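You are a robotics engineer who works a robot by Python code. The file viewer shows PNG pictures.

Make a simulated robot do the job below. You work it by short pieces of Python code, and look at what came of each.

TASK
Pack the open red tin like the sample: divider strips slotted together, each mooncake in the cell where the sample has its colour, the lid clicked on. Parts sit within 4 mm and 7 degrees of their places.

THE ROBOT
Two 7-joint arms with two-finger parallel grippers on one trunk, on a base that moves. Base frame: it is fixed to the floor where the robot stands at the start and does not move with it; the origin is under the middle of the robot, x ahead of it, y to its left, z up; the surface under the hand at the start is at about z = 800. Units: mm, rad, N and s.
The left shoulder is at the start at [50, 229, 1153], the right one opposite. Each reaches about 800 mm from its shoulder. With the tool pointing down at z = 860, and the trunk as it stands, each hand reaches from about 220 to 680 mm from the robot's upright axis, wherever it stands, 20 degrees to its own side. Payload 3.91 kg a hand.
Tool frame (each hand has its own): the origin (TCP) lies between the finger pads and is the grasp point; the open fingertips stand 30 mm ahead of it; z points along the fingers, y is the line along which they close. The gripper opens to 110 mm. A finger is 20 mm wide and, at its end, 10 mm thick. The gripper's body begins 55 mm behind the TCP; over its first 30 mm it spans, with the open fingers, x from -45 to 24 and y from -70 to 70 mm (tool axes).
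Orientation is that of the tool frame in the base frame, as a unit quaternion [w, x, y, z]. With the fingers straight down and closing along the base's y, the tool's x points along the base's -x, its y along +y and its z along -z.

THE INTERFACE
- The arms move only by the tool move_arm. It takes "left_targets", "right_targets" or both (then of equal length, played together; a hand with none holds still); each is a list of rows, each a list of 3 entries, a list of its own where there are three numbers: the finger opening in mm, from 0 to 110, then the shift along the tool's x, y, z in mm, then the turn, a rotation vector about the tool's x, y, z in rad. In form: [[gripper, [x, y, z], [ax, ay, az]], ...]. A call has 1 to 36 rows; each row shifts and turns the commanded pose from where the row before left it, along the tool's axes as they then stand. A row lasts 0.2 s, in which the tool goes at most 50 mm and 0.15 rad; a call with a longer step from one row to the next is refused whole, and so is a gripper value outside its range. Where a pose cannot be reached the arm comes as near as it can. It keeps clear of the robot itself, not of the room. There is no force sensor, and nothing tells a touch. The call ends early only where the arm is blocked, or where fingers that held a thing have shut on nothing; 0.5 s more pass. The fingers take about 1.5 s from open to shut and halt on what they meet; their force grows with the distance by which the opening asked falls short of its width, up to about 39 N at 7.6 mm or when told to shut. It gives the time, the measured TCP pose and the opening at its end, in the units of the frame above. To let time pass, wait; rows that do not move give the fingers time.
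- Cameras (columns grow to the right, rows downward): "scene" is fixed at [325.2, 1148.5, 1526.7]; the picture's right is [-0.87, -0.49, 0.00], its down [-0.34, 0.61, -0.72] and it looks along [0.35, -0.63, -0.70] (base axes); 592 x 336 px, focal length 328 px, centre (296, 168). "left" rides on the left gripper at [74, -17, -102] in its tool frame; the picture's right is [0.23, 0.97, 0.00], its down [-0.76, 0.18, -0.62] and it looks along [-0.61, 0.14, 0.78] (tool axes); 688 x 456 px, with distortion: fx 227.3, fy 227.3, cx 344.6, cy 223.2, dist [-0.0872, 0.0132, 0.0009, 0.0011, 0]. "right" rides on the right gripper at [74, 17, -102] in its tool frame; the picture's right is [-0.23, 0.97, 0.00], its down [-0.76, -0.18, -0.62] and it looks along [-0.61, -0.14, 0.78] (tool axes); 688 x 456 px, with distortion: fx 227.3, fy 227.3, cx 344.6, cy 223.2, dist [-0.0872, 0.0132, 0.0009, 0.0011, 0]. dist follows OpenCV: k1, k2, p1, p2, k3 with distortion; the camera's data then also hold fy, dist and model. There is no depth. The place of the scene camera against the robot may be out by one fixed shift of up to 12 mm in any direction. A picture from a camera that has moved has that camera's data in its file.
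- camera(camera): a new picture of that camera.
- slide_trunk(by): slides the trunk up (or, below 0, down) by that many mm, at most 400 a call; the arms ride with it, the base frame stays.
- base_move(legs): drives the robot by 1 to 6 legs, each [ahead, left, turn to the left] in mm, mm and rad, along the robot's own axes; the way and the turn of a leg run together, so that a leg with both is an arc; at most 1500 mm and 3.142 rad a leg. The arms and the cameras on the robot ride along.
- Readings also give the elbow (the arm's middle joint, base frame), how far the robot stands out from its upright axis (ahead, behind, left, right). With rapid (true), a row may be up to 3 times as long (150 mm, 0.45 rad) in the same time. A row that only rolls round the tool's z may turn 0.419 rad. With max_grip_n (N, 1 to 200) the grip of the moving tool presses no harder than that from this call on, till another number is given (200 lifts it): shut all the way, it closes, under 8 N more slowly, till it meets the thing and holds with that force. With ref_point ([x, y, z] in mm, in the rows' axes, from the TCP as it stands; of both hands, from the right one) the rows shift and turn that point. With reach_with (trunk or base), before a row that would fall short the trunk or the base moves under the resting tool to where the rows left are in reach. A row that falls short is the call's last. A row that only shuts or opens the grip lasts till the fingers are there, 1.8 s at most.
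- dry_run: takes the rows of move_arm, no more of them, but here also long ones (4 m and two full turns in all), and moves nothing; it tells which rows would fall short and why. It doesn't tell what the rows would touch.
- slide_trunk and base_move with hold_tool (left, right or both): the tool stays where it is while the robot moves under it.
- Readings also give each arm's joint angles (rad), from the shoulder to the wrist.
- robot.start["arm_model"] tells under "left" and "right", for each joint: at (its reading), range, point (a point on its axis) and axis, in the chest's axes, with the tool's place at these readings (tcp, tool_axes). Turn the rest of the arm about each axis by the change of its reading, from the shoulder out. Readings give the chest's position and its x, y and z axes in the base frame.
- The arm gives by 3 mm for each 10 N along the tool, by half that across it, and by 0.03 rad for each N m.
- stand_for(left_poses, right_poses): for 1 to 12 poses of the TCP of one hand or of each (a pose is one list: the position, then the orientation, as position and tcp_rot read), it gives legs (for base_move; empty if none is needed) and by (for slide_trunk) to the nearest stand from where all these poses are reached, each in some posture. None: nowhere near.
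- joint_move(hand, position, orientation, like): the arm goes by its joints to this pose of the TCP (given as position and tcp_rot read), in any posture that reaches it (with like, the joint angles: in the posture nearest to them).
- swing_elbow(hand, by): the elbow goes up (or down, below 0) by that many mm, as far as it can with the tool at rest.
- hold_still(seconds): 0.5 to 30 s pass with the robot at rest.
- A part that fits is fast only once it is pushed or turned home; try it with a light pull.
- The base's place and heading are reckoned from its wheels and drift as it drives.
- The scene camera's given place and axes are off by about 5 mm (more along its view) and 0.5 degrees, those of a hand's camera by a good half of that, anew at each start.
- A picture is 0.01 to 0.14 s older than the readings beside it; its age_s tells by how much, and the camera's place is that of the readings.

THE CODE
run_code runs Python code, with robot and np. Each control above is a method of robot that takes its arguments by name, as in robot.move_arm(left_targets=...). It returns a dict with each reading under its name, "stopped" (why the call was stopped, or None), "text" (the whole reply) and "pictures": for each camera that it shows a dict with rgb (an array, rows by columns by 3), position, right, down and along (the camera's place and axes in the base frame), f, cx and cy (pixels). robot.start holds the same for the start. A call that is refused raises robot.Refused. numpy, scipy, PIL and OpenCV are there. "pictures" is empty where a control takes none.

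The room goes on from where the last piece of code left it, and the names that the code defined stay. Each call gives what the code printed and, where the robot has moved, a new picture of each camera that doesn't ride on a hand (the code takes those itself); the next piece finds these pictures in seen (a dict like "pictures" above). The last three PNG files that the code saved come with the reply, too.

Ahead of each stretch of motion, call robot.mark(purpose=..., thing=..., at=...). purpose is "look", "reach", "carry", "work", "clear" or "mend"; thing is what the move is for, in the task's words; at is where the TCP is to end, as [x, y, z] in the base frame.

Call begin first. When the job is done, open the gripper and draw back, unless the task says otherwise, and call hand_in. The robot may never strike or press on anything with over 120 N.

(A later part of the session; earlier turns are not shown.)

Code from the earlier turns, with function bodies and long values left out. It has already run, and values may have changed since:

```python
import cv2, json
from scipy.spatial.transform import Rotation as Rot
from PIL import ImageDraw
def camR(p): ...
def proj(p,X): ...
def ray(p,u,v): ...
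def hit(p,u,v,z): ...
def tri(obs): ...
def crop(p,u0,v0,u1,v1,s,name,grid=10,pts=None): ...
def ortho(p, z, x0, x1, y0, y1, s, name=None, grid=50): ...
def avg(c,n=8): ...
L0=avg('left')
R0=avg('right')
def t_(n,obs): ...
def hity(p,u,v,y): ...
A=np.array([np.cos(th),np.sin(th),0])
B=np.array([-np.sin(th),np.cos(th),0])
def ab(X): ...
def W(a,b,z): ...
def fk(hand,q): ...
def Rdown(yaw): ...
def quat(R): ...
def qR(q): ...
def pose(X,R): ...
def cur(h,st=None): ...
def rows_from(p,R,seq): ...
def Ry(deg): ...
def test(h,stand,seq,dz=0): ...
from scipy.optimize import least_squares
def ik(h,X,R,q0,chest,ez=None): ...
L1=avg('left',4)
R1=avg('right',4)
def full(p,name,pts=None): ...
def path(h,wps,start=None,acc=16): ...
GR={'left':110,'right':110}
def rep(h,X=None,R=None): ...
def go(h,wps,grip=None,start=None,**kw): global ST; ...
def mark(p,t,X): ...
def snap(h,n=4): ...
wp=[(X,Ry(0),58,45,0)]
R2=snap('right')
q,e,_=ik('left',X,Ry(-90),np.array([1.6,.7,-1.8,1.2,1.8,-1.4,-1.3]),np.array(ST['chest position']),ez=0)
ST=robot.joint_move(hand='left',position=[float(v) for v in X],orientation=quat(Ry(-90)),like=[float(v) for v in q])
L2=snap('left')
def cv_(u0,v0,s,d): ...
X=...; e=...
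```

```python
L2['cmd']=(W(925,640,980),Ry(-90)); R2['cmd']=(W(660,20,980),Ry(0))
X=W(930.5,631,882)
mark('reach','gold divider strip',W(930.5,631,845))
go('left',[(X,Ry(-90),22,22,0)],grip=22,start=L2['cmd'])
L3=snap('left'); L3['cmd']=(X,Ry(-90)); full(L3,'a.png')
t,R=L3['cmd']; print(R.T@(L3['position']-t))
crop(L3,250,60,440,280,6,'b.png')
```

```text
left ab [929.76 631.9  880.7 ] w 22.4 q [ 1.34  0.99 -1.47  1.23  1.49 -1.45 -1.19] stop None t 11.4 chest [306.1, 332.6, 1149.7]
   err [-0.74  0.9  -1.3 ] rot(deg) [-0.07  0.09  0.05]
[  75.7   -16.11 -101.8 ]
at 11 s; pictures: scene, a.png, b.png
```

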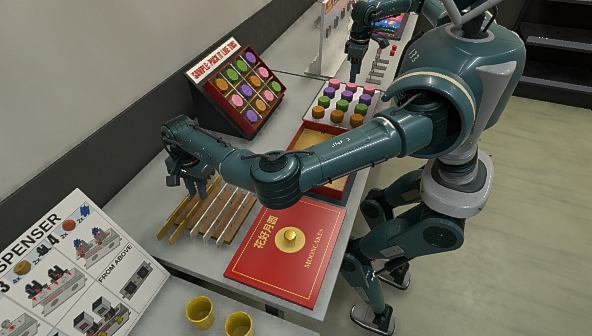

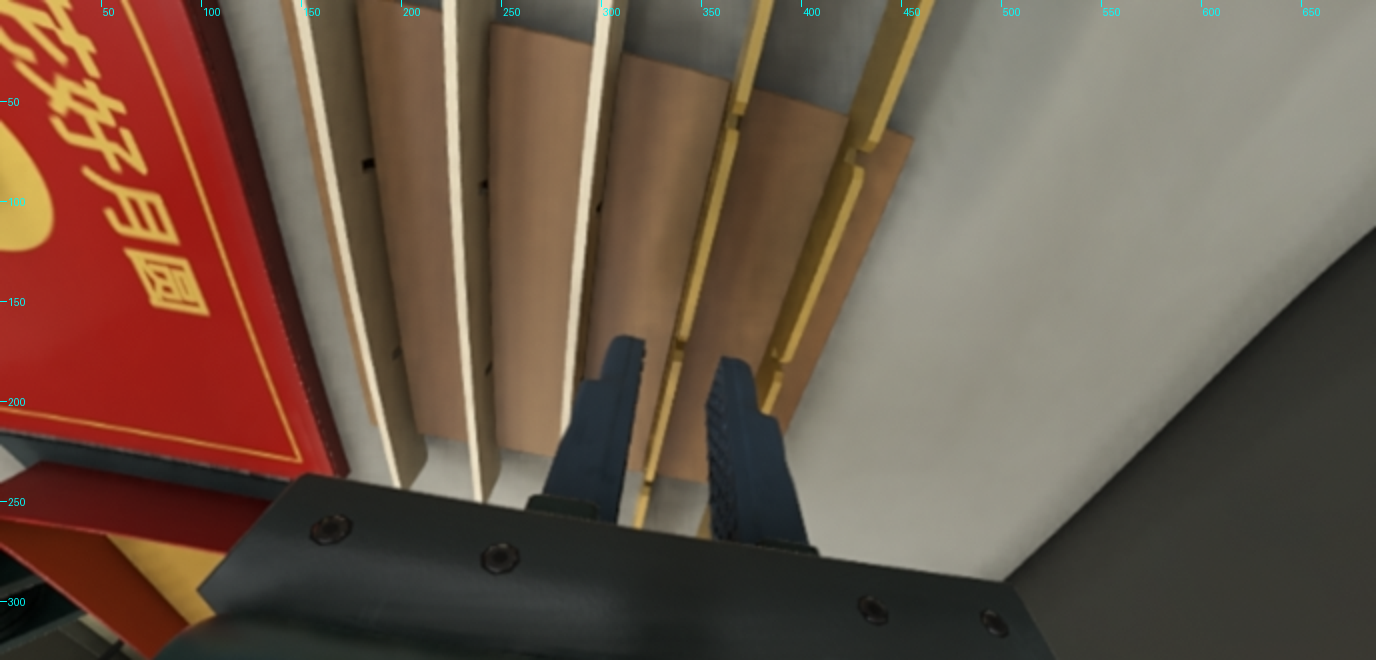

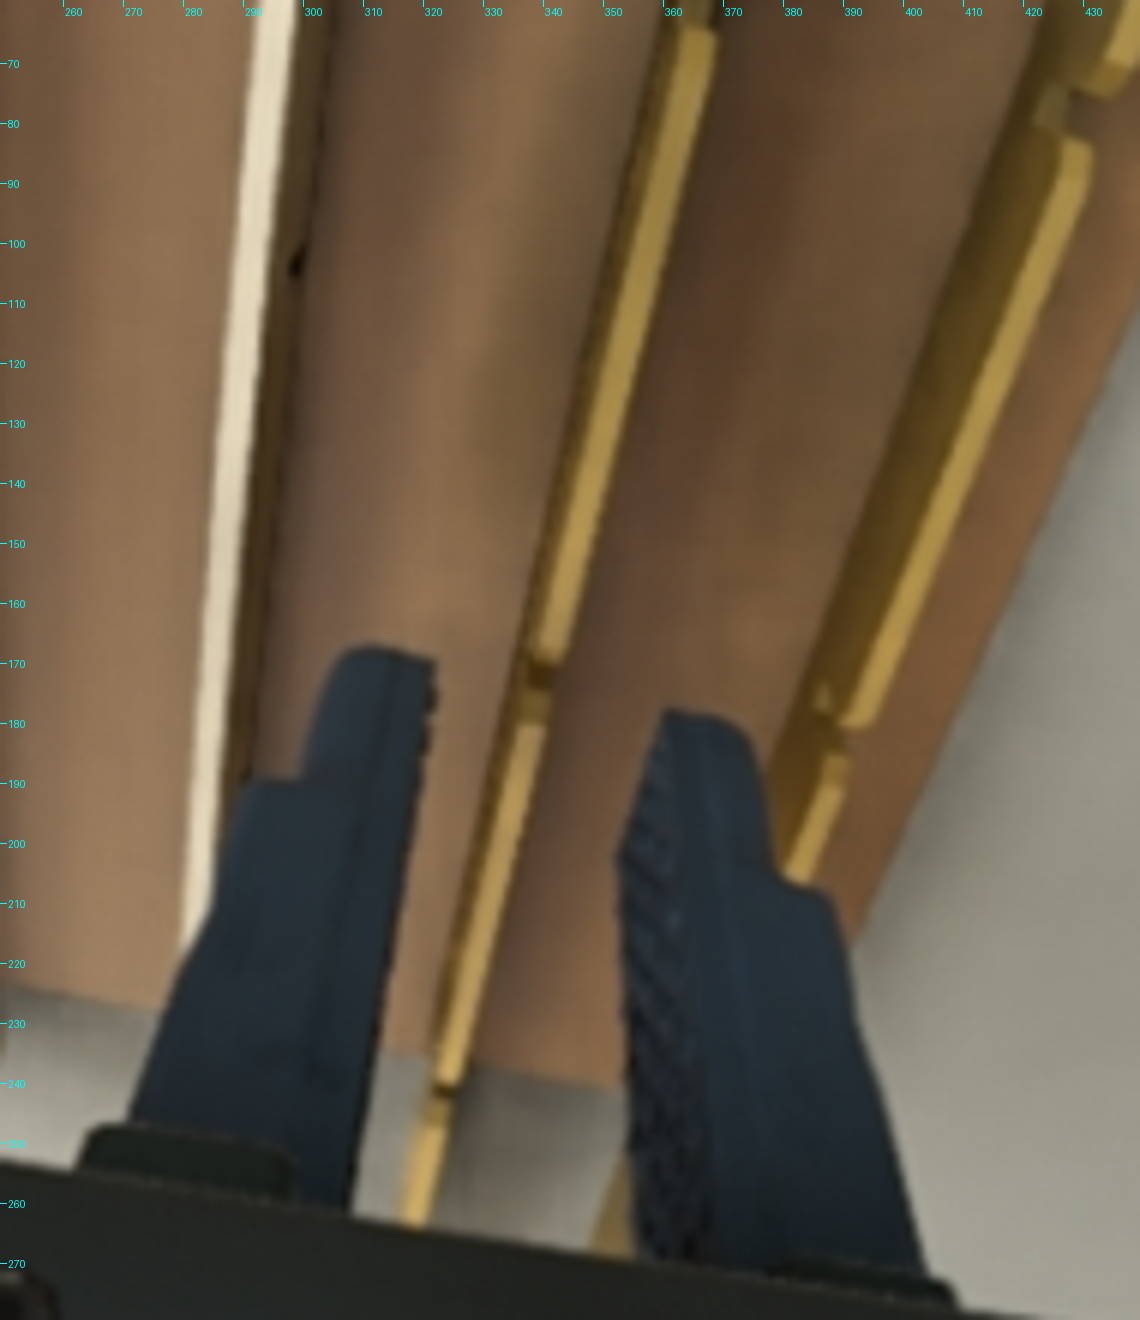

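```python
L3['pts']=cv_(250,60,6,dict(g2b=(541,688),g2c=(441,1100),g1a=(1097,116),g1b=(848,750)))
L3['pts'].update(cv_(0,0,2,dict(g2a=(738,119),w3e=(401,488))))
# tin rim corners, lid corners
L1['pts'].update(cv_(30,0,5,dict(tFR=(417,658),tFL=(1243,693))))
L1['pts'].update(cv_(0,0,2,dict(lFR=(625,231),lFL=(932,261),knob=(814,108))))
L2['pts'].update(cv_(0,0,2,dict(lNR=(137,330),tNL=(149,414))))
L3['pts'].update(cv_(0,0,2,dict(lFR=(300,461))))
R1['pts'].update(cv_(0,0,2,dict(tFR=(643,168),c01=(466,84),c02=(521,189),c11=(390,135),c12=(448,228),c21=(317,180),c22=(380,264),c31=(258,220),c32=(323,297),c20=(240,79),c30=(176,131))))
R2['pts']=cv_(0,0,2,dict(tFR=(967,415),c00=(802,160),c10=(651,198),c20=(514,237),c30=(394,275)))
R2['pts'].update(cv_(210,140,5,dict(c01=(987,63),c11=(666,133),c21=(369,201),c31=(103,266),c12=(731,381),c22=(475,432))))
TOOLPTS=[]  # hand, kind, args, uv
def addf(h,w,u0,v0,s,lst):
    for sx,sy,x,y in lst: TOOLPTS.append((h,'f',(sx,sy,w),(u0+x/s-.5,v0+y/s-.5)))
addf('left',109.9,150,130,4,[(1,-1,402,101),(-1,-1,403,213),(1,1,1100,250),(-1,1,1053,343)])
addf('left',22.4,250,60,6,[(1,-1,437,661),(1,1,664,709),(-1,1,615,852)])
addf('right',58.6,210,140,5,[(1,-1,410,247),(-1,-1,455,355),(1,1,871,148)])
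addf('right',110,300,20,4,[(1,1,500,567),(-1,1,503,668)])
addf('right',110,0,0,2,[(1,-1,515,395),(-1,-1,537,436)])
for h,l in (('left',[(331,529),(500,558),(873,609),(994,622)]),('right',[(365,622),(475,608),(816,563),(975,537)])):
    for (x,y),a in zip(l,[(-1,'sy2'),(-1,'sy1'),(1,'sy1'),(1,'sy2')]): TOOLPTS.append((h,'s',a,(x/2-.5,y/2-.5)))
def orth(M):
    u,s,vt=np.linalg.svd(M); return u@vt
NOM={'left':(np.array([74,-17.2,-102.2]),orth(np.array([[.228,.974,0],[-.762,.178,-.623],[-.606,.142,.783]]))),
     'right':(np.array([74,17.2,-102.2]),orth(np.array([[-.228,.974,0],[-.762,-.178,-.623],[-.606,-.142,.783]])))}
PR={}; V={}
def par(n,v,s):
    if n not in V: V[n]=np.atleast_1d(np.array(v,float)).copy()
    PR[n]=(np.atleast_1d(np.array(v,float)),np.atleast_1d(np.array(s,float))*np.ones(len(V[n])))
for h in NOM: par('m'+h,np.zeros(6),[3,3,4,.006,.006,.006])
par('fing',[10,1.5,30],[.5,2,.7]); par('scr',[24,-60],[2,4]); par('sy1',[30],10); par('sy2',[55],10)
par('rack',[0,828,71.3],[.03,5,2]) # yaw, ztop, pitch
for n,a in dict(g1=970,g2=930.5,w1=891,w2=852,w3=813).items(): par(n,[a,631],10)
par('len',[141.5,106],5)
par('tin',[675,313,0,843],[10,10,.05,5]); par('tins',[109,145],5)
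par('lid',[655,645,0,812],[15,15,.05,8]); par('lidl',[98,134],8)
par('knob',[655,645,835],20)
par('cz',[832],5)
for i in range(4):
    for j in range(3): par(f'c{i}{j}',[612+75*j,80-75*i],20)
def fr(c,yaw,da,db,z):
    cs,sn=np.cos(yaw),np.sin(yaw); return W(c[0]+cs*da-sn*db,c[1]+sn*da+cs*db,z)
def wp_(k,V):
    if k[0] in 'gw' and k[1] in '123':
        y,z,p=V['rack']; L=V['len'][0 if k[0]=='g' else 1]
        return fr(V[k[:2]],y,0,dict(a=p,b=0,c=-p,e=-L,l=L)[k[2]],z)
    if k[0] in 'tl' and k[1] in 'NF':
        c,s=(V['tin'],V['tins']) if k[0]=='t' else (V['lid'],V['lidl'])
        return fr(c,c[2],s[0]*(1 if k[1]=='F' else -1),s[1]*(1 if k[2]=='L' else -1),c[3])
    if k=='knob': return W(*V['knob'])
    if k[0]=='c': return W(*V[k],V['cz'][0])
def rv(v): return cv2.Rodrigues(np.array(v,float))[0]
def toolprior(p):
    h=p['h']; t,R=p['tcp']; Rc=camR(p).T@NOM[h][1]
    Rs=[R,Rc]+([p['cmd'][1]] if 'cmd' in p else [])
    Rm=orth(sum(Rs)); ts=[t,p['position']-Rm@NOM[h][0]]+([p['cmd'][0]] if 'cmd' in p else [])
    return np.mean(ts,0),Rm
PICS={}
def addpic(n,p):
    PICS[n]=p; p['name']=n; p['prior']=toolprior(p); p.setdefault('pts',{}); p.setdefault('edges',[])
    par('p'+n,np.zeros(6),[.6,.6,.6,.0015,.0015,.0015])
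def mount(h,V): m=V['m'+h]; return NOM[h][0]+m[:3], NOM[h][1]@rv(m[3:]).T
def tool(p,V): d=V['p'+p['name']]; return p['prior'][0]+d[:3], rv(d[3:])@p['prior'][1]
def mk(p,c,Rc): 
    q={k:p[k] for k in ('f','fy','cx','cy','dist','rgb')}; q.update(position=c,right=Rc[0],down=Rc[1],along=Rc[2]); return q
def cal(p,V_=None):
    V_=V_ or V; t,R=tool(p,V_); c,Rc=mount(p['h'],V_); return mk(p,t+R@c,Rc@R.T)
def tcam(p,V_=None): return mk(p,*mount(p['h'],V_ or V))
def resid(V,pics,toolpts=True,verbose=False):
    r=[]
    if toolpts:
      for h in NOM:
        q=mk(L0,*mount(h,V)); X=[];U=[]
        for hh,k,a,uv in TOOLPTS:
            if hh!=h: continue
            f=V['fing']; X.append([a[0]*f[0],a[1]*(a[2]/2+f[1]),f[2]] if k=='f' else [V['scr'][0],a[0]*V[a[1]][0],V['scr'][1]]); U.append(uv)
        e=(proj(q,X)-U).ravel(); r.append(e/.5)
        if verbose: print(h,e.round(1))
    for n in pics:
        p=PICS[n]; q=cal(p,V); ks=[k for k in p['pts'] if not k.startswith('rack')]
        if ks:
            e=(proj(q,[wp_(k,V) for k in ks])-[p['pts'][k] for k in ks]); r.append(e.ravel()/.5)
            if verbose: print(n,'pts rms',e.std().round(2),{k:x.round(1) for k,x in zip(ks,e) if np.abs(x).max()>.9})
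        Rc=np.array([q['right'],q['down'],q['along']]); out=[]
        for nm,fn,D in p['edges']:
            a,b=fn(V,p); nn=Rc@np.cross(a-q['position'],b-q['position']); e=227.3*(D@nn)/np.hypot(nn[0],nn[1])
            r.append(e/(.3*np.sqrt(max(1,len(e)/3)))); out.append(f'{nm}:{e.mean():.2f}/{e.std():.2f}/{len(e)}')
        if verbose and out: print(n,' '.join(out))
    return np.concatenate(r)
def solve(pics=None,names=None,verbose=True,toolpts=True):
    pics=pics or list(PICS); names=names or [n for n in V if not(n[0]=='p' and n[1:] in PICS and n[1:] not in pics)]
    idx=np.cumsum([0]+[len(V[n]) for n in names]); m=np.concatenate([PR[n][0] for n in names]); s=np.concatenate([PR[n][1] for n in names])
    def un(x):
        U=dict(V); y=m+s*x
        for i,n in enumerate(names): U[n]=y[idx[i]:idx[i+1]]
        return U
    x0=(np.concatenate([V[n] for n in names])-m)/s
    so=least_squares(lambda x:np.r_[resid(un(x),pics,toolpts),x],x0,loss='soft_l1',f_scale=2,max_nfev=15,ftol=1e-5)
    V.update(un(so.x)); sd=s*np.sqrt(np.diag(np.linalg.inv(so.jac.T@so.jac)))
    if verbose:
        resid(V,pics,toolpts,True)
        with np.printoptions(precision=4):
            for i,n in enumerate(names):
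                if verbose is True or n in verbose: print(n,np.where(np.abs(V[n])>.1,V[n].round(2),V[n].round(4)).tolist(),'+-',[float('%.2g'%x) for x in sd[idx[i]:idx[i+1]]])
for n in 'L1 L2 L3 R1 R2'.split(): addpic(n,globals()[n])
solve()
def fkw(h,st=None):
    st=st or ST; p,R,_=fk(h,st[h+'_joint angles']); C=np.array(st['chest axes']).T
    return C@p+st['chest position'],C@R
print(ab(fkw('left')[0]),ab(fkw('right')[0]),ST['left_joint angles'])
```

```text
left [-0.   0.2  0.  -0.4 -0.2  0.1 -0.1 -0.7 -0.3 -0.   0.4  0.2  0.9  0.9 -0.1 -0.1 -0.  -0.2  0.1  0.1  0.   0.3]
right [ 0.2 -0.4  0.8  0.7 -0.4 -0.1  0.1 -0.5 -0.   0.6 -0.4 -0.7  0.2  0.3  0.1 -0.6  0.   0.3 -0.1 -0.  -0.   0.1]
L1 pts rms 0.26 {}
L2 pts rms 0.3 {'g2c': array([-0.2,  1.1])}
L3 pts rms 0.75 {'g2b': array([ 0.5, -1.3]), 'w3e': array([0.1, 2. ])}
R1 pts rms 0.64 {'w2e': array([-2.8,  0. ]), 'w3e': array([ 1.6, -0.6]), 'tFR': array([-0., -1.]), 'c11': array([-1.5,  0.2]), 'c31': array([-0.6,  1. ])}
R2 pts rms 0.35 {}
mleft [-1.77, 4.32, 3.87, -0.0009, -0.0056, -0.0032] +- [0.48, 0.23, 0.87, 0.0013, 0.0023, 0.0016]
mright [0.66, 2.91, 1.06, -0.0041, -0.0009, -0.0026] +- [0.51, 0.3, 0.87, 0.0014, 0.0024, 0.0015]
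fing [9.48, 1.05, 30.06] +- [0.12, 0.23, 0.66]
scr [22.58, -63.76] +- [0.54, 0.83]
sy1 [25.46] +- [0.28]
sy2 [46.38] +- [0.48]
rack [0.0047, 830.98, 70.59] +- [0.002, 1.1, 0.24]
g1 [969.94, 632.32] +- [0.5, 0.52]
g2 [931.57, 632.06] +- [0.46, 0.51]
w1 [893.28, 632.12] +- [0.54, 0.59]
w2 [854.78, 632.32] +- [0.6, 0.78]
w3 [817.53, 632.98] +- [0.6, 0.8]
len [138.2, 103.51] +- [0.5, 0.35]
tin [679.82, 323.84, 0.0032, 841.28] +- [0.95, 0.69, 0.0034, 1.3]
tins [106.79, 142.7] +- [0.9, 0.51]
lid [656.32, 648.6, 0.0086, 812.1] +- [1.1, 0.91, 0.0038, 1.3]
lidl [95.91, 131.85] +- [0.78, 0.76]
knob [654.27, 647.13, 835.45] +- [0.89, 4.5, 20.0]
cz [835.69] +- [1.4]
c00 [617.92, 87.61] +- [0.81, 0.77]
c01 [691.7, 88.01] +- [0.81, 0.69]
c02 [765.75, 87.33] +- [0.98, 1.0]
c10 [618.34, 13.42] +- [0.85, 0.82]
c11 [692.9, 14.51] +- [0.91, 0.94]
c12 [766.39, 14.84] +- [1.1, 0.9]
c20 [618.56, -60.85] +- [0.88, 1.0]
c21 [692.6, -60.05] +- [0.95, 1.0]
c22 [766.43, -58.8] +- [1.2, 1.1]
c30 [618.97, -135.81] +- [0.96, 1.3]
c31 [692.82, -133.63] +- [1.1, 1.4]
c32 [766.09, -130.22] +- [1.2, 1.6]
pL1 [0.0228, 0.0387, 0.0017, 0.0002, -0.0, 0.0] +- [0.52, 0.52, 0.52, 0.0013, 0.0014, 0.0013]
pL2 [-0.15, -0.16, 0.1, -0.0003, 0.0003, -0.0001] +- [0.44, 0.45, 0.49, 0.0014, 0.0014, 0.0013]
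pL3 [0.0759, 0.12, -0.2, 0.0, 0.0, 0.0002] +- [0.43, 0.45, 0.5, 0.0015, 0.0015, 0.0013]
pR1 [0.2, -0.16, 0.13, -0.0001, -0.0004, 0.0004] +- [0.51, 0.53, 0.49, 0.0012, 0.0014, 0.0013]
pR2 [-0.24, -0.0214, -0.11, 0.0, 0.0003, -0.0002] +- [0.55, 0.55, 0.53, 0.0014, 0.0015, 0.0014]
[931.8  633.21 881.35] [660.15  20.58 980.4 ] [1.344, 0.995, -1.468, 1.232, 1.485, -1.447, -1.19]
at 11 s; pictures: none, as the robot has not moved
```

```python
from scipy.ndimage import map_coordinates, gaussian_filter1d
KK=np.array([[227.3,0,344.6],[0,227.3,223.2],[0,0,1]]); DD=np.array(L0['dist'])
def und(U):
    x=cv2.undistortPointsIter(np.array(U,float).reshape(-1,1,2),KK,DD,None,None,(3,100,1e-9))[:,0]; return np.c_[x,np.ones(len(x))]
def selfmask(p):
    im=p['rgb'].astype(int); m=((im[...,2]>im[...,0]+6)&(im[...,2]>im[...,1]+4)&(im.max(2)<110)).astype(np.uint8)
    poly={'left':[(0,420),(90,320),(92,270),(138,222),(172,230),(505,285),(688,456),(0,456)],'right':[(0,456),(172,283),(515,232),(560,285),(688,456)]}[p['h']]
    cv2.fillPoly(m,[np.array(poly,np.int32)],1)
    n,lab=cv2.connectedComponents(cv2.dilate(cv2.morphologyEx(m,cv2.MORPH_OPEN,np.ones((3,3))),np.ones((9,9)))); return lab==lab[400,344]
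def chan(p,c):
    im=p['rgb'].astype(float)
    return im@np.array({'y':[.33,.34,.33],'r':[1,0,0],'g':[0,1,0],'b':[0,0,1],'rg':[1,-1,0]}[c])
def findedge(p,nm,fn,c='y',toward=None,r=2.,step=8,thr=4,q=None):
    """toward: 3D direction in which the channel gets brighter"""
    q=q or cal(p); a,b=fn(V,p); I=chan(p,c)
    if 'mask' not in p: p['mask']=selfmask(p)
    T=np.linspace(0,1,400); X=a+(b-a)*T[:,None]; U=proj(q,X); out=[]; last=None
    for i in range(len(T)-1):
        u=U[i]
        if not(5<u[0]<682 and 4<u[1]<450) or p['mask'][int(u[1]),int(u[0])]: continue
        if last is not None and np.linalg.norm(u-last)<step: continue
        last=u; t=U[i+1]-u; t/=np.linalg.norm(t); n=np.array([-t[1],t[0]])
        if toward is not None and (proj(q,X[i]+toward)-u)@n<0: n=-n
        s=np.arange(-r-2,r+2.01,.1); G=u+s[:,None,None]*n+np.arange(-2,3)[None,:,None]*t
        prof=map_coordinates(I,[G[...,1],G[...,0]],order=1,mode='nearest').mean(1)
        g=gaussian_filter1d(prof,5,order=1)*10
        if toward is None: g=np.abs(g)
        g=g[20:-20]; k=g.argmax()
        if 0<k<len(g)-1 and g[k]>thr: out.append(u+s[20+k]*n)
    p['edges']=[e for e in p['edges'] if e[0]!=nm]
    if len(out)>=2: p['edges'].append((nm,fn,und(out)))
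def stripedges(p,names):
    for n in names:
        w='sw'+n[0]+p['name']; par(w,[2],1)
        for s in (1,-1):
            def fn(V,p,n=n,s=s,w=w):
                y,z,_=V['rack']; L=V['len'][0 if n[0]=='g' else 1]-4
                return fr(V[n],y,s*V[w][0],-L,z),fr(V[n],y,s*V[w][0],L,z)
            findedge(p,n+'+-'[s<0],fn,'y',-s*A,r=1.8,thr=8)
R1['pts'].pop('w2e'); R1['pts'].pop('w3e'); R1['pts'].pop('c11'); L3['pts'].pop('w3e')
for p in (L2,L3): stripedges(p,['g1','g2','w1','w2','w3'])
solve(verbose=['mleft','rack','g1','g2','w1','w2','w3','len','swgL3','swwL3','pL3','pL2','tin'])
t,R=tool(L3,V); print(ab(t),R.T@(wp_('g2b',V)-t),R.T@(wp_('g2a',V)-t))
crop(cal(L3),130,0,480,280,4,'a.png',pts=[[wp_(n+'e',V),wp_(n+'l',V)] for n in ['g1','g2','w1','w2','w3']]+[wp_(n+k,V) for n in ['g1','g2'] for k in 'abc'])
print(ab(tri([(cal(L1),*L1['pts']['rackNL']),(cal(L2),*L2['pts']['rackNL'])])[0]))
```

```text
left [-0.2  0.3 -0.  -0.7 -0.3  0.1 -0.  -1.1 -0.2  0.1  0.1  0.2  0.7  0.6 -0.  -0.   0.  -0.2  0.   0.1 -0.   0.2]
right [ 0.3 -0.2  0.8  0.6 -0.6  0.1  0.1 -0.4 -0.1  0.3 -0.4 -0.5  0.1  0.3  0.  -0.4  0.   0.5 -0.  -0.1  0.  -0.1]
L1 pts rms 0.23 {}
L2 pts rms 0.26 {'g2c': array([-0.1,  1. ])}
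L2 g1+:0.01/0.10/27 g1-:0.03/0.11/29 g2+:0.00/0.20/27 g2-:-0.03/0.15/27 w1+:0.05/0.09/24 w1-:-0.01/0.07/24 w2+:0.01/0.14/24 w2-:-0.01/0.13/24 w3+:-0.07/0.07/18 w3-:0.02/0.26/19
L3 pts rms 0.42 {'g2b': array([ 0.3, -0.9])}
L3 g1+:-0.00/0.11/23 g1-:0.02/0.19/23 g2+:-0.00/0.11/28 g2-:-0.06/0.43/27 w1+:-0.04/0.10/21 w1-:0.01/0.11/26 w2+:0.02/0.11/22 w2-:-0.00/0.10/28 w3+:0.06/0.01/2 w3-:0.01/0.06/10
R1 pts rms 0.34 {}
R2 pts rms 0.3 {}
mleft [-1.74, 4.43, 4.49, -0.001, -0.0084, -0.0027] +- [0.42, 0.23, 0.85, 0.0013, 0.0016, 0.0016]
rack [0.0056, 831.87, 70.24] +- [0.0018, 1.0, 0.22]
g1 [969.89, 632.12] +- [0.48, 0.51]
g2 [931.63, 631.92] +- [0.44, 0.5]
w1 [893.47, 631.65] +- [0.43, 0.56]
w2 [855.26, 631.23] +- [0.46, 0.73]
w3 [817.19, 632.82] +- [0.52, 0.87]
len [138.05, 103.21] +- [0.5, 0.34]
tin [680.4, 323.86, 0.0039, 841.55] +- [0.92, 0.68, 0.0034, 1.2]
pL2 [-0.16, -0.0746, 0.15, -0.0005, 0.0001, 0.0003] +- [0.42, 0.44, 0.44, 0.0014, 0.0013, 0.0011]
pL3 [0.27, 0.0385, -0.42, -0.0006, 0.0002, -0.0002] +- [0.41, 0.43, 0.43, 0.0014, 0.0014, 0.0011]
swgL3 [1.64] +- [0.053]
swwL3 [1.68] +- [0.047]
[930.88 631.85 881.02] [ 0.13  0.8  49.15] [70.37  0.43 49.07]
[796.83 710.24 811.49]
at 11 s; pictures: a.png
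```

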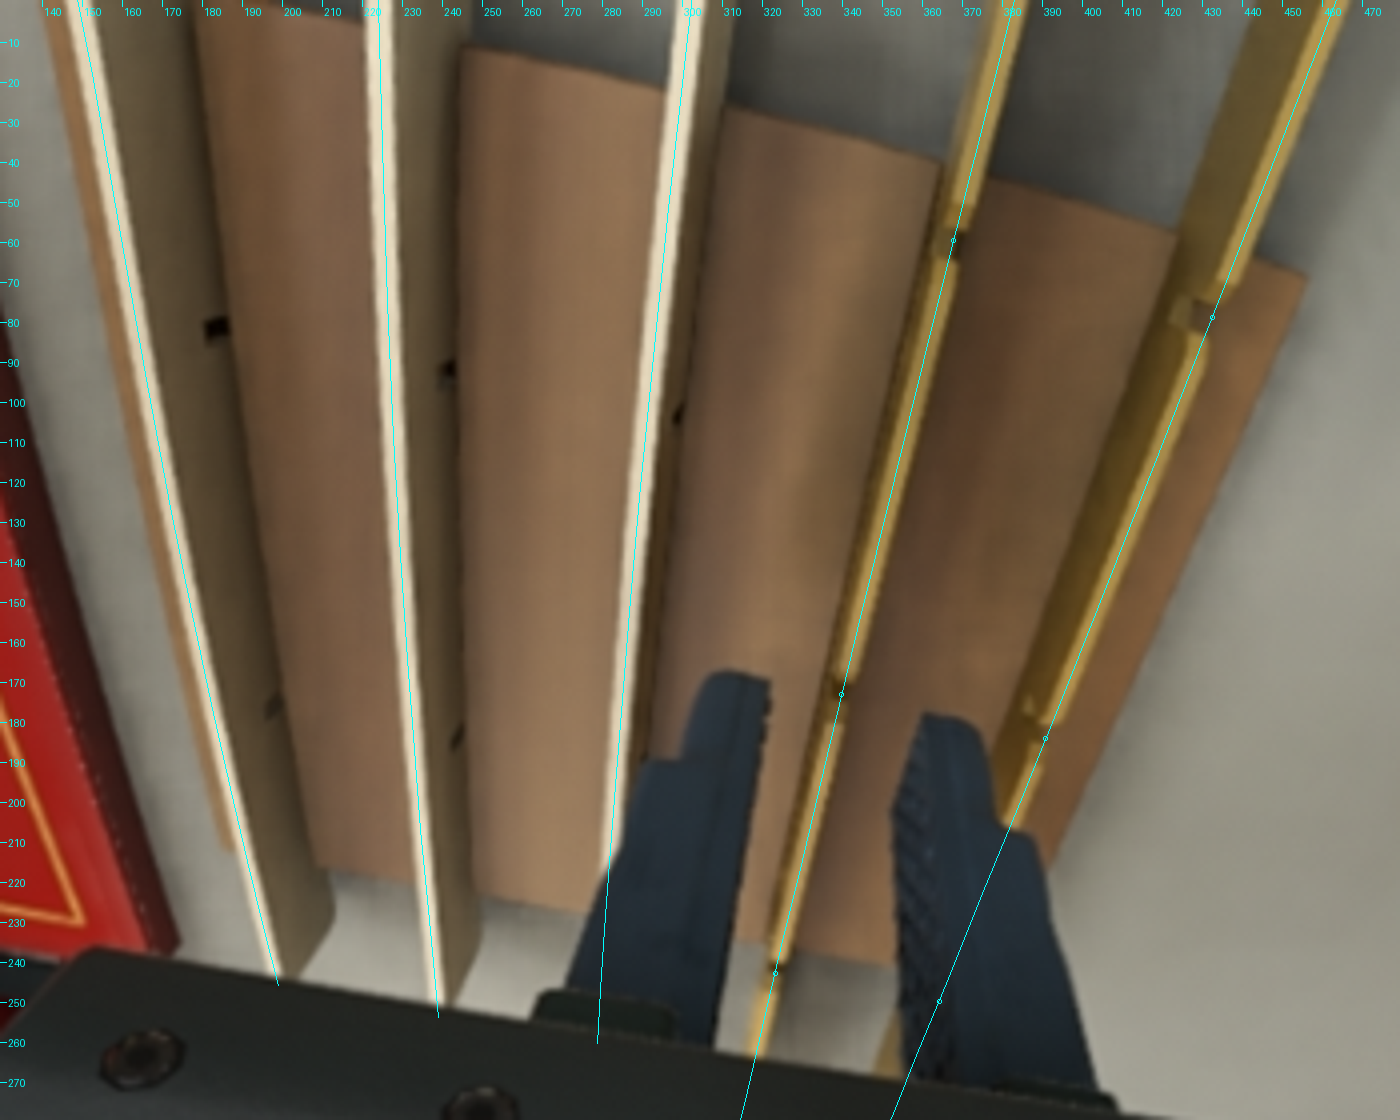

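```python
CMD={'left':L3['cmd'],'right':R2['cmd']}
def mv(h,wps,grip=None,**kw):
    r=go(h,wps,grip=grip,start=CMD[h],**kw); CMD[h]=(wps[-1][0],wps[-1][1])
    p,R=fkw(h); print('   fk-cmd',ab(p-CMD[h][0]),ab(np.degrees(Rot.from_matrix(R@CMD[h][1].T).as_rotvec())))
    if r['stopped']: print(r['text']); raise RuntimeError('stopped')
    return r
def grip(h,w,**kw):
    global ST
    ST=robot.move_arm(**{h+'_targets':[[w,[0,0,0],[0,0,0]]]},**kw); GR[h]=w; rep(h,*CMD[h])
    p,R=fkw(h); print('   fk-cmd',ab(p-CMD[h][0]),ab(np.degrees(Rot.from_matrix(R@CMD[h][1].T).as_rotvec())))
def shot(h,n):
    p=snap(h); p['cmd']=CMD[h]; p['fk']=fkw(h); addpic(n,p); globals()[n]=p; return p
YR=-90+0.3
mv('left',[(W(931.4,631.2,848),Ry(YR),22,15,0)])
shot('left','L4')
grip('left',0)
shot('left','L5')
crop(cal(L5),130,0,480,280,4,'a.png',pts=[wp_(n+k,V) for n in ['g1','g2'] for k in 'abc'])
```

```text
left ab [930.78 629.93 847.5 ] w 22.4 q [ 1.29  0.96 -1.5   1.19  1.49 -1.36 -1.19] stop None t 12.6 chest [303.6, 332.5, 1152.8]
   err [-0.62 -1.27 -0.5 ] rot(deg) [-0.08  0.09  0.16]
   fk-cmd [-1.6  -1.15 -0.81] [-0.08  0.09  0.14]
left ab [931.68 631.22 847.  ] w 2.0 q [ 1.29  0.96 -1.5   1.19  1.49 -1.36 -1.19] stop None t 13.4 chest [303.6, 332.4, 1152.8]
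   err [ 0.28  0.02 -1.  ] rot(deg) [-0.08  0.09  0.16]
   fk-cmd [-1.43  0.08 -0.61] [-0.02  0.15  0.14]
at 13 s; pictures: scene, a.png
```

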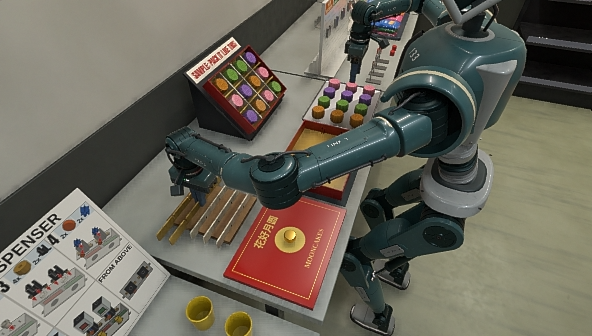

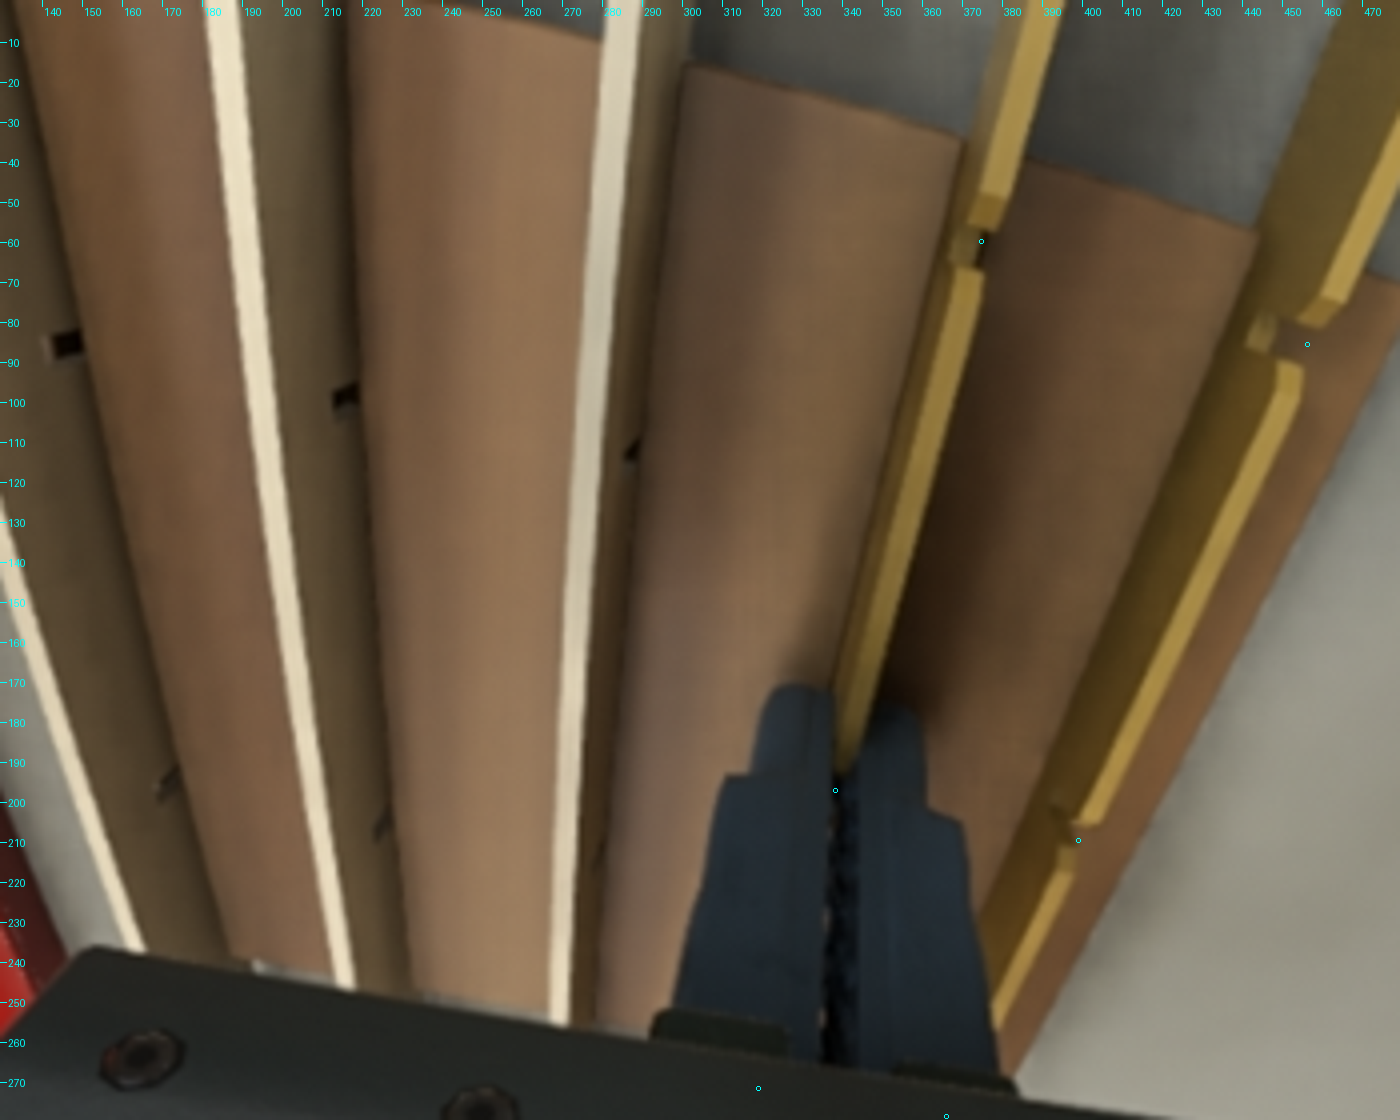

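```python
mark('carry','gold divider strip',W(715.4,323.9,851))
mv('left',[(W(931.4,631.2,925),Ry(YR),0,22,35),(W(715.4,323.9,915),Ry(YR),0,45,0)])
shot('left','L6')
def tinlines(V=V):
    c=V['tin']; s=V['tins']
    return [[wp_(k,V) for k in ('tNR','tFR','tFL','tNL','tNR')]]
full(cal(L6),'a.png',tinlines())
R3=snap('right'); full(R3,'b.png')
```

```text
left ab [716.   326.26 916.6 ] w 1.9 q [ 1.37  0.61 -1.52  2.1   1.4  -1.6   0.06] stop None t 16.7 chest [303.5, 332.5, 1153.0]
   err [0.6  2.36 1.6 ] rot(deg) [-0.08  0.09  0.16]
   fk-cmd [-1.22  1.32  2.1 ] [-0.1   0.09  0.05]
at 17 s; pictures: scene, a.png, b.png
```

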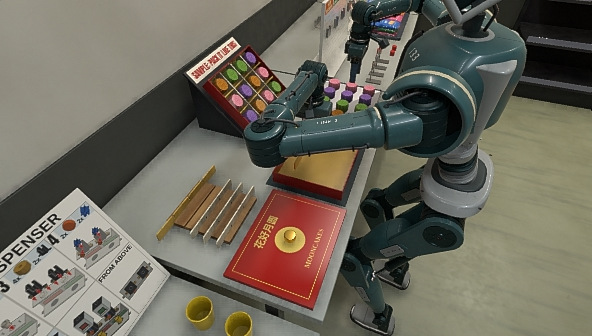

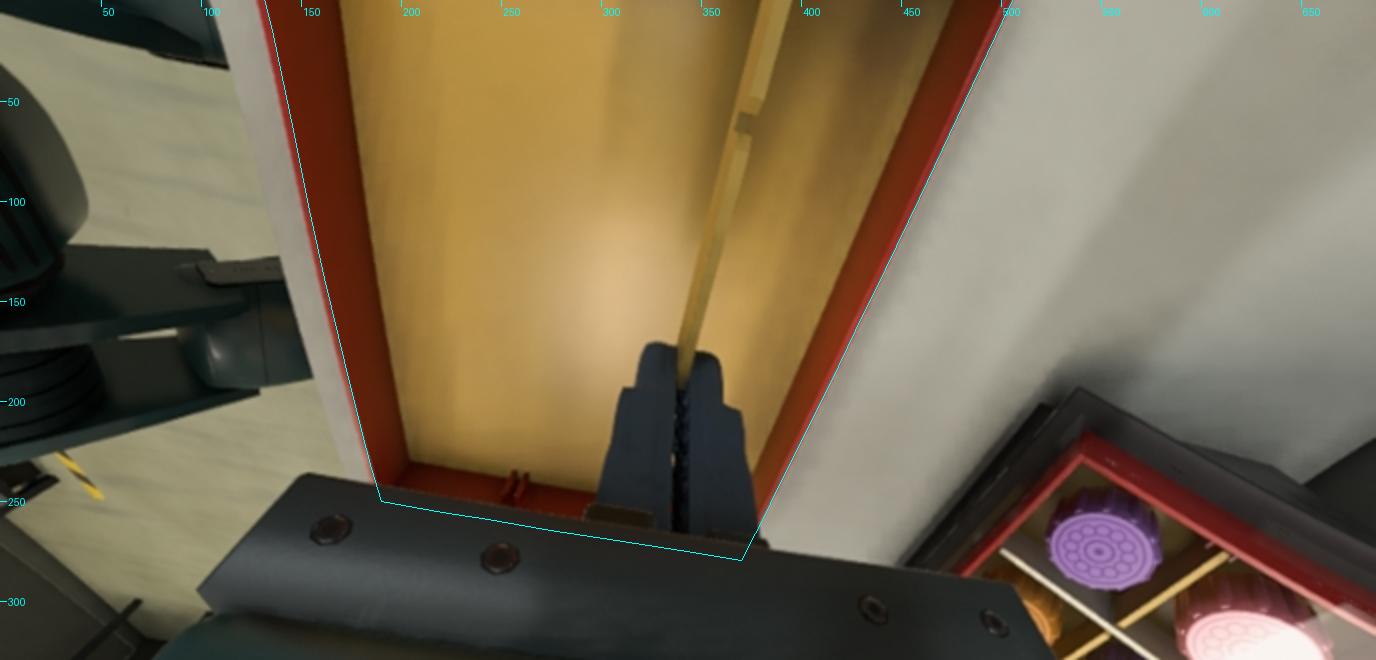

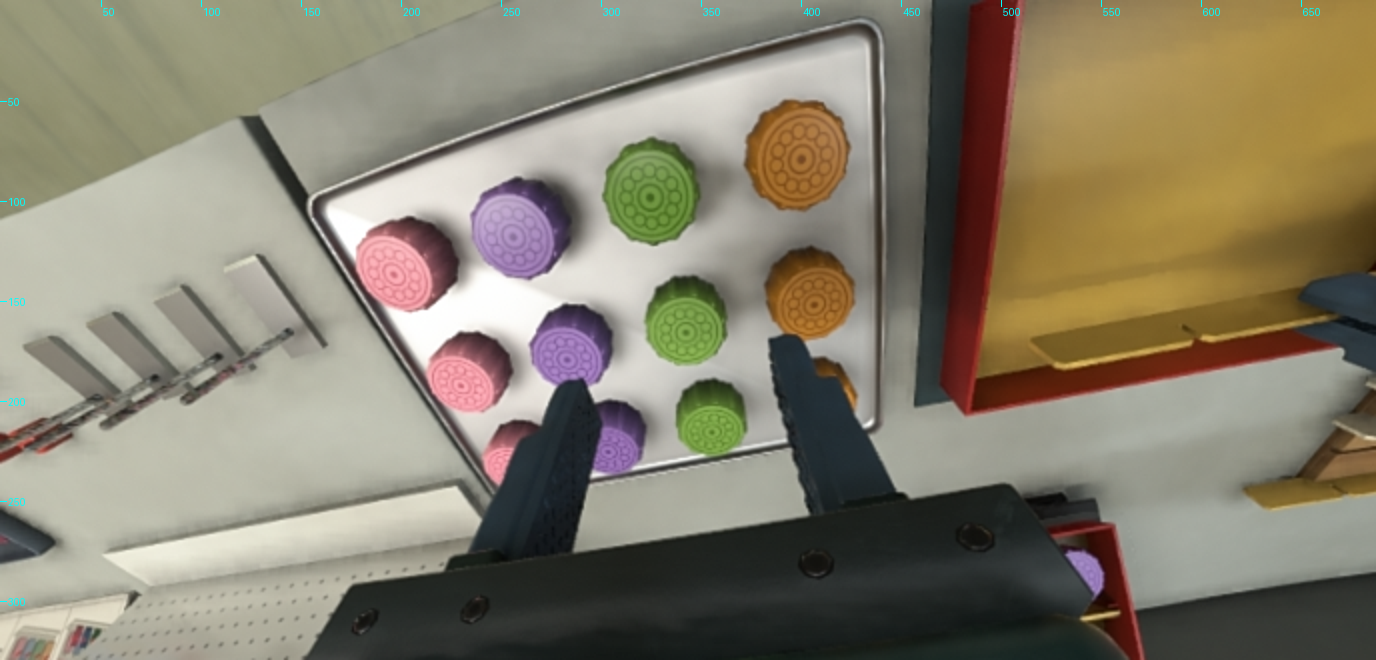

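```python
par('tini',[105,140,805],[.7,.7,4])
SIDE={'N':(-1,0),'F':(1,0),'R':(0,-1),'L':(0,1)}
def rectside(c,yaw,ha,hb,z,k,m=6):
    sa,sb=SIDE[k]
    if sa: return fr(c,yaw,sa*ha,-hb+m,z),fr(c,yaw,sa*ha,hb-m,z)
    return fr(c,yaw,-ha+m,sb*hb,z),fr(c,yaw,ha-m,sb*hb,z)
def clean(p,tol=.6):
    q=cal(p); Rc=np.array([q['right'],q['down'],q['along']]); E=[]
    for nm,fn,D in p['edges']:
        a,b=fn(V,p); nn=Rc@np.cross(a-q['position'],b-q['position']); e=227.3*(D@nn)/np.hypot(nn[0],nn[1])
        from scipy.stats import theilslopes
        if len(e)<3: continue
        x=np.linalg.norm(D-D[0],axis=1); sl=theilslopes(e,x)[0]; e=e-sl*x; k=np.abs(e-np.median(e))<tol
        if k.sum()>=3: E.append((nm,fn,D[k]))
    p['edges']=E
def tinedges(p,rim='NFRL',floor='NFRL',r=2.5):
    C=ab(cal(p)['position']); c=V['tin']
    for k,(sa,sb) in SIDE.items():
        out=sa*A+sb*B; d=sa*(C[0]-c[0])+sb*(C[1]-c[1])-(107 if sa else 142)
        if k in rim:
            fn=lambda V,p,k=k: rectside(V['tin'],V['tin'][2],*V['tins'],V['tin'][3],k)
            if d<-3: findedge(p,'rim'+k,fn,'g' if False else 'rg',-out,r=r,thr=8)
            elif d>25: findedge(p,'rim'+k,fn,'r',-out,r=r,thr=6)
        if k in floor and d<-25:
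            fn=lambda V,p,k=k: rectside(V['tin'],V['tin'][2],*V['tini'],k)
            findedge(p,'fl'+k,fn,'g',-out,r=r,thr=8)
    clean(p)
def showedges(p,name,box=(0,0,688,330),s=2,pts=None):
    im=crop(cal(p),*box,s,name,grid=50,pts=pts); d=ImageDraw.Draw(im); q=mk(p,np.zeros(3),np.eye(3))
    for nm,fn,D in p['edges']:
        for u in (proj(q,D*100)-[box[0]-.5,box[1]-.5])*s: d.ellipse([u[0]-1,u[1]-1,u[0]+1,u[1]+1],fill='lime')
    im.save(name)
def toolprior(p):
    h=p['h']; t,R=p['tcp']; Rc=camR(p).T@NOM[h][1]
    Rm=orth(2*R+.5*Rc+(2*p['fk'][1] if 'fk' in p else 0)); ts=[t,p['position']-Rm@NOM[h][0]]+([p['fk'][0]] if 'fk' in p else [])
    return np.mean(ts,0),Rm
for n in ('L4','L5','L6'): addpic(n,PICS[n])
tinedges(L6,r=3); tinedges(L1,rim='FRL',floor='FR'); tinedges(R1,rim='FR',floor=''); tinedges(R2,rim='FR',floor='FL')
stripedges(L4,['g1','g2','w1','w2','w3']); stripedges(L5,['g1','w1','w2','w3']); clean(L4); clean(L5)
solve(verbose=['mleft','mright','rack','tin','tins','tini','g2','pL4','pL5','pL6'])
showedges(L6,'a.png'); showedges(L1,'b.png'); showedges(R2,'c.png')
for p in (L4,L5,L6):
    t,R=tool(p,V); print(ab(t),ab(np.degrees(Rot.from_matrix(R@Ry(-90).T).as_rotvec())))
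```

```text
left [-0.1  0.3  0.  -0.6 -0.3  0.2  0.  -1.  -0.2  0.1  0.1  0.3  0.8  0.6 -0.  -0.1 -0.  -0.3 -0.   0.1 -0.   0.3]
right [ 0.3 -0.2  0.8  0.6 -0.5  0.1  0.2 -0.4 -0.   0.3 -0.4 -0.5  0.1  0.3  0.  -0.3  0.   0.5 -0.1 -0.1 -0.  -0.1]
L1 pts rms 0.24 {}
L1 rimF:0.13/0.09/20 flF:-0.21/0.12/18 rimR:0.08/0.08/17 flR:-0.07/0.15/15 rimL:-0.03/0.13/16
L2 pts rms 0.29 {'g2c': array([-0.1,  1. ])}
L2 g1+:0.00/0.10/27 g1-:0.02/0.11/29 g2+:0.02/0.20/27 g2-:-0.02/0.16/27 w1+:0.03/0.10/24 w1-:-0.02/0.08/24 w2+:0.01/0.14/24 w2-:-0.01/0.14/24 w3+:-0.08/0.07/18 w3-:0.01/0.25/19
L3 pts rms 0.41 {'g2b': array([ 0.2, -0.9])}
L3 g1+:-0.02/0.10/23 g1-:0.00/0.18/23 g2+:0.03/0.11/28 g2-:-0.03/0.43/27 w1+:-0.06/0.10/21 w1-:-0.01/0.12/26 w2+:0.04/0.12/22 w2-:0.01/0.10/28 w3+:0.07/0.01/2 w3-:0.01/0.07/10
R1 pts rms 0.38 {}
R1 rimF:0.16/0.13/25 rimR:0.18/0.04/10
R2 pts rms 0.43 {'tFR': array([-1.1,  1.1])}
R2 rimF:-0.02/0.09/24 flF:-0.05/0.06/21 rimR:-0.02/0.17/24 flL:-0.01/0.02/3
L4 g1+:-0.01/0.10/25 g1-:0.06/0.09/23 g2-:-0.07/0.14/28 w1-:-0.01/0.11/11
L5 g1+:-0.00/0.07/27 g1-:-0.01/0.10/28 w1-:0.03/0.10/21 w2-:-0.05/0.07/4
L6 flN:-0.05/0.06/8 rimF:-0.09/0.09/34 flF:0.10/0.07/30 flR:0.06/0.06/10
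mleft [-1.65, 4.54, 4.46, -0.0002, -0.0085, -0.0024] +- [0.39, 0.21, 0.82, 0.0012, 0.0013, 0.0013]
mright [0.68, 2.63, 1.65, -0.0059, -0.0028, -0.0024] +- [0.43, 0.26, 0.83, 0.0012, 0.0019, 0.0013]
rack [0.0046, 832.62, 70.21] +- [0.0015, 0.9, 0.21]
g2 [931.06, 631.83] +- [0.33, 0.48]
tin [679.18, 322.81, 0.0046, 841.98] +- [0.49, 0.39, 0.0014, 0.96]
tins [108.11, 143.24] +- [0.37, 0.21]
pL4 [0.36, 0.0525, -0.42, -0.0002, 0.0001, 0.0003] +- [0.33, 0.6, 0.42, 0.0014, 0.0015, 0.0011]
pL5 [0.16, 0.0242, -0.19, 0.0002, -0.0002, 0.0004] +- [0.35, 0.6, 0.43, 0.0014, 0.0015, 0.0011]
pL6 [0.5, 0.5, -0.68, 0.0011, -0.0005, 0.0001] +- [0.45, 0.55, 0.55, 0.0015, 0.0015, 0.0013]
tini [105.11, 139.76, 806.44] +- [0.37, 0.56, 1.1]
[930.97 629.99 847.1 ] [-0.09  0.09  0.47]
[931.1  630.78 847.32] [-0.04  0.11  0.48]
[716.19 325.62 916.61] [-0.03  0.05  0.42]
at 17 s; pictures: a.png, b.png, c.png
```

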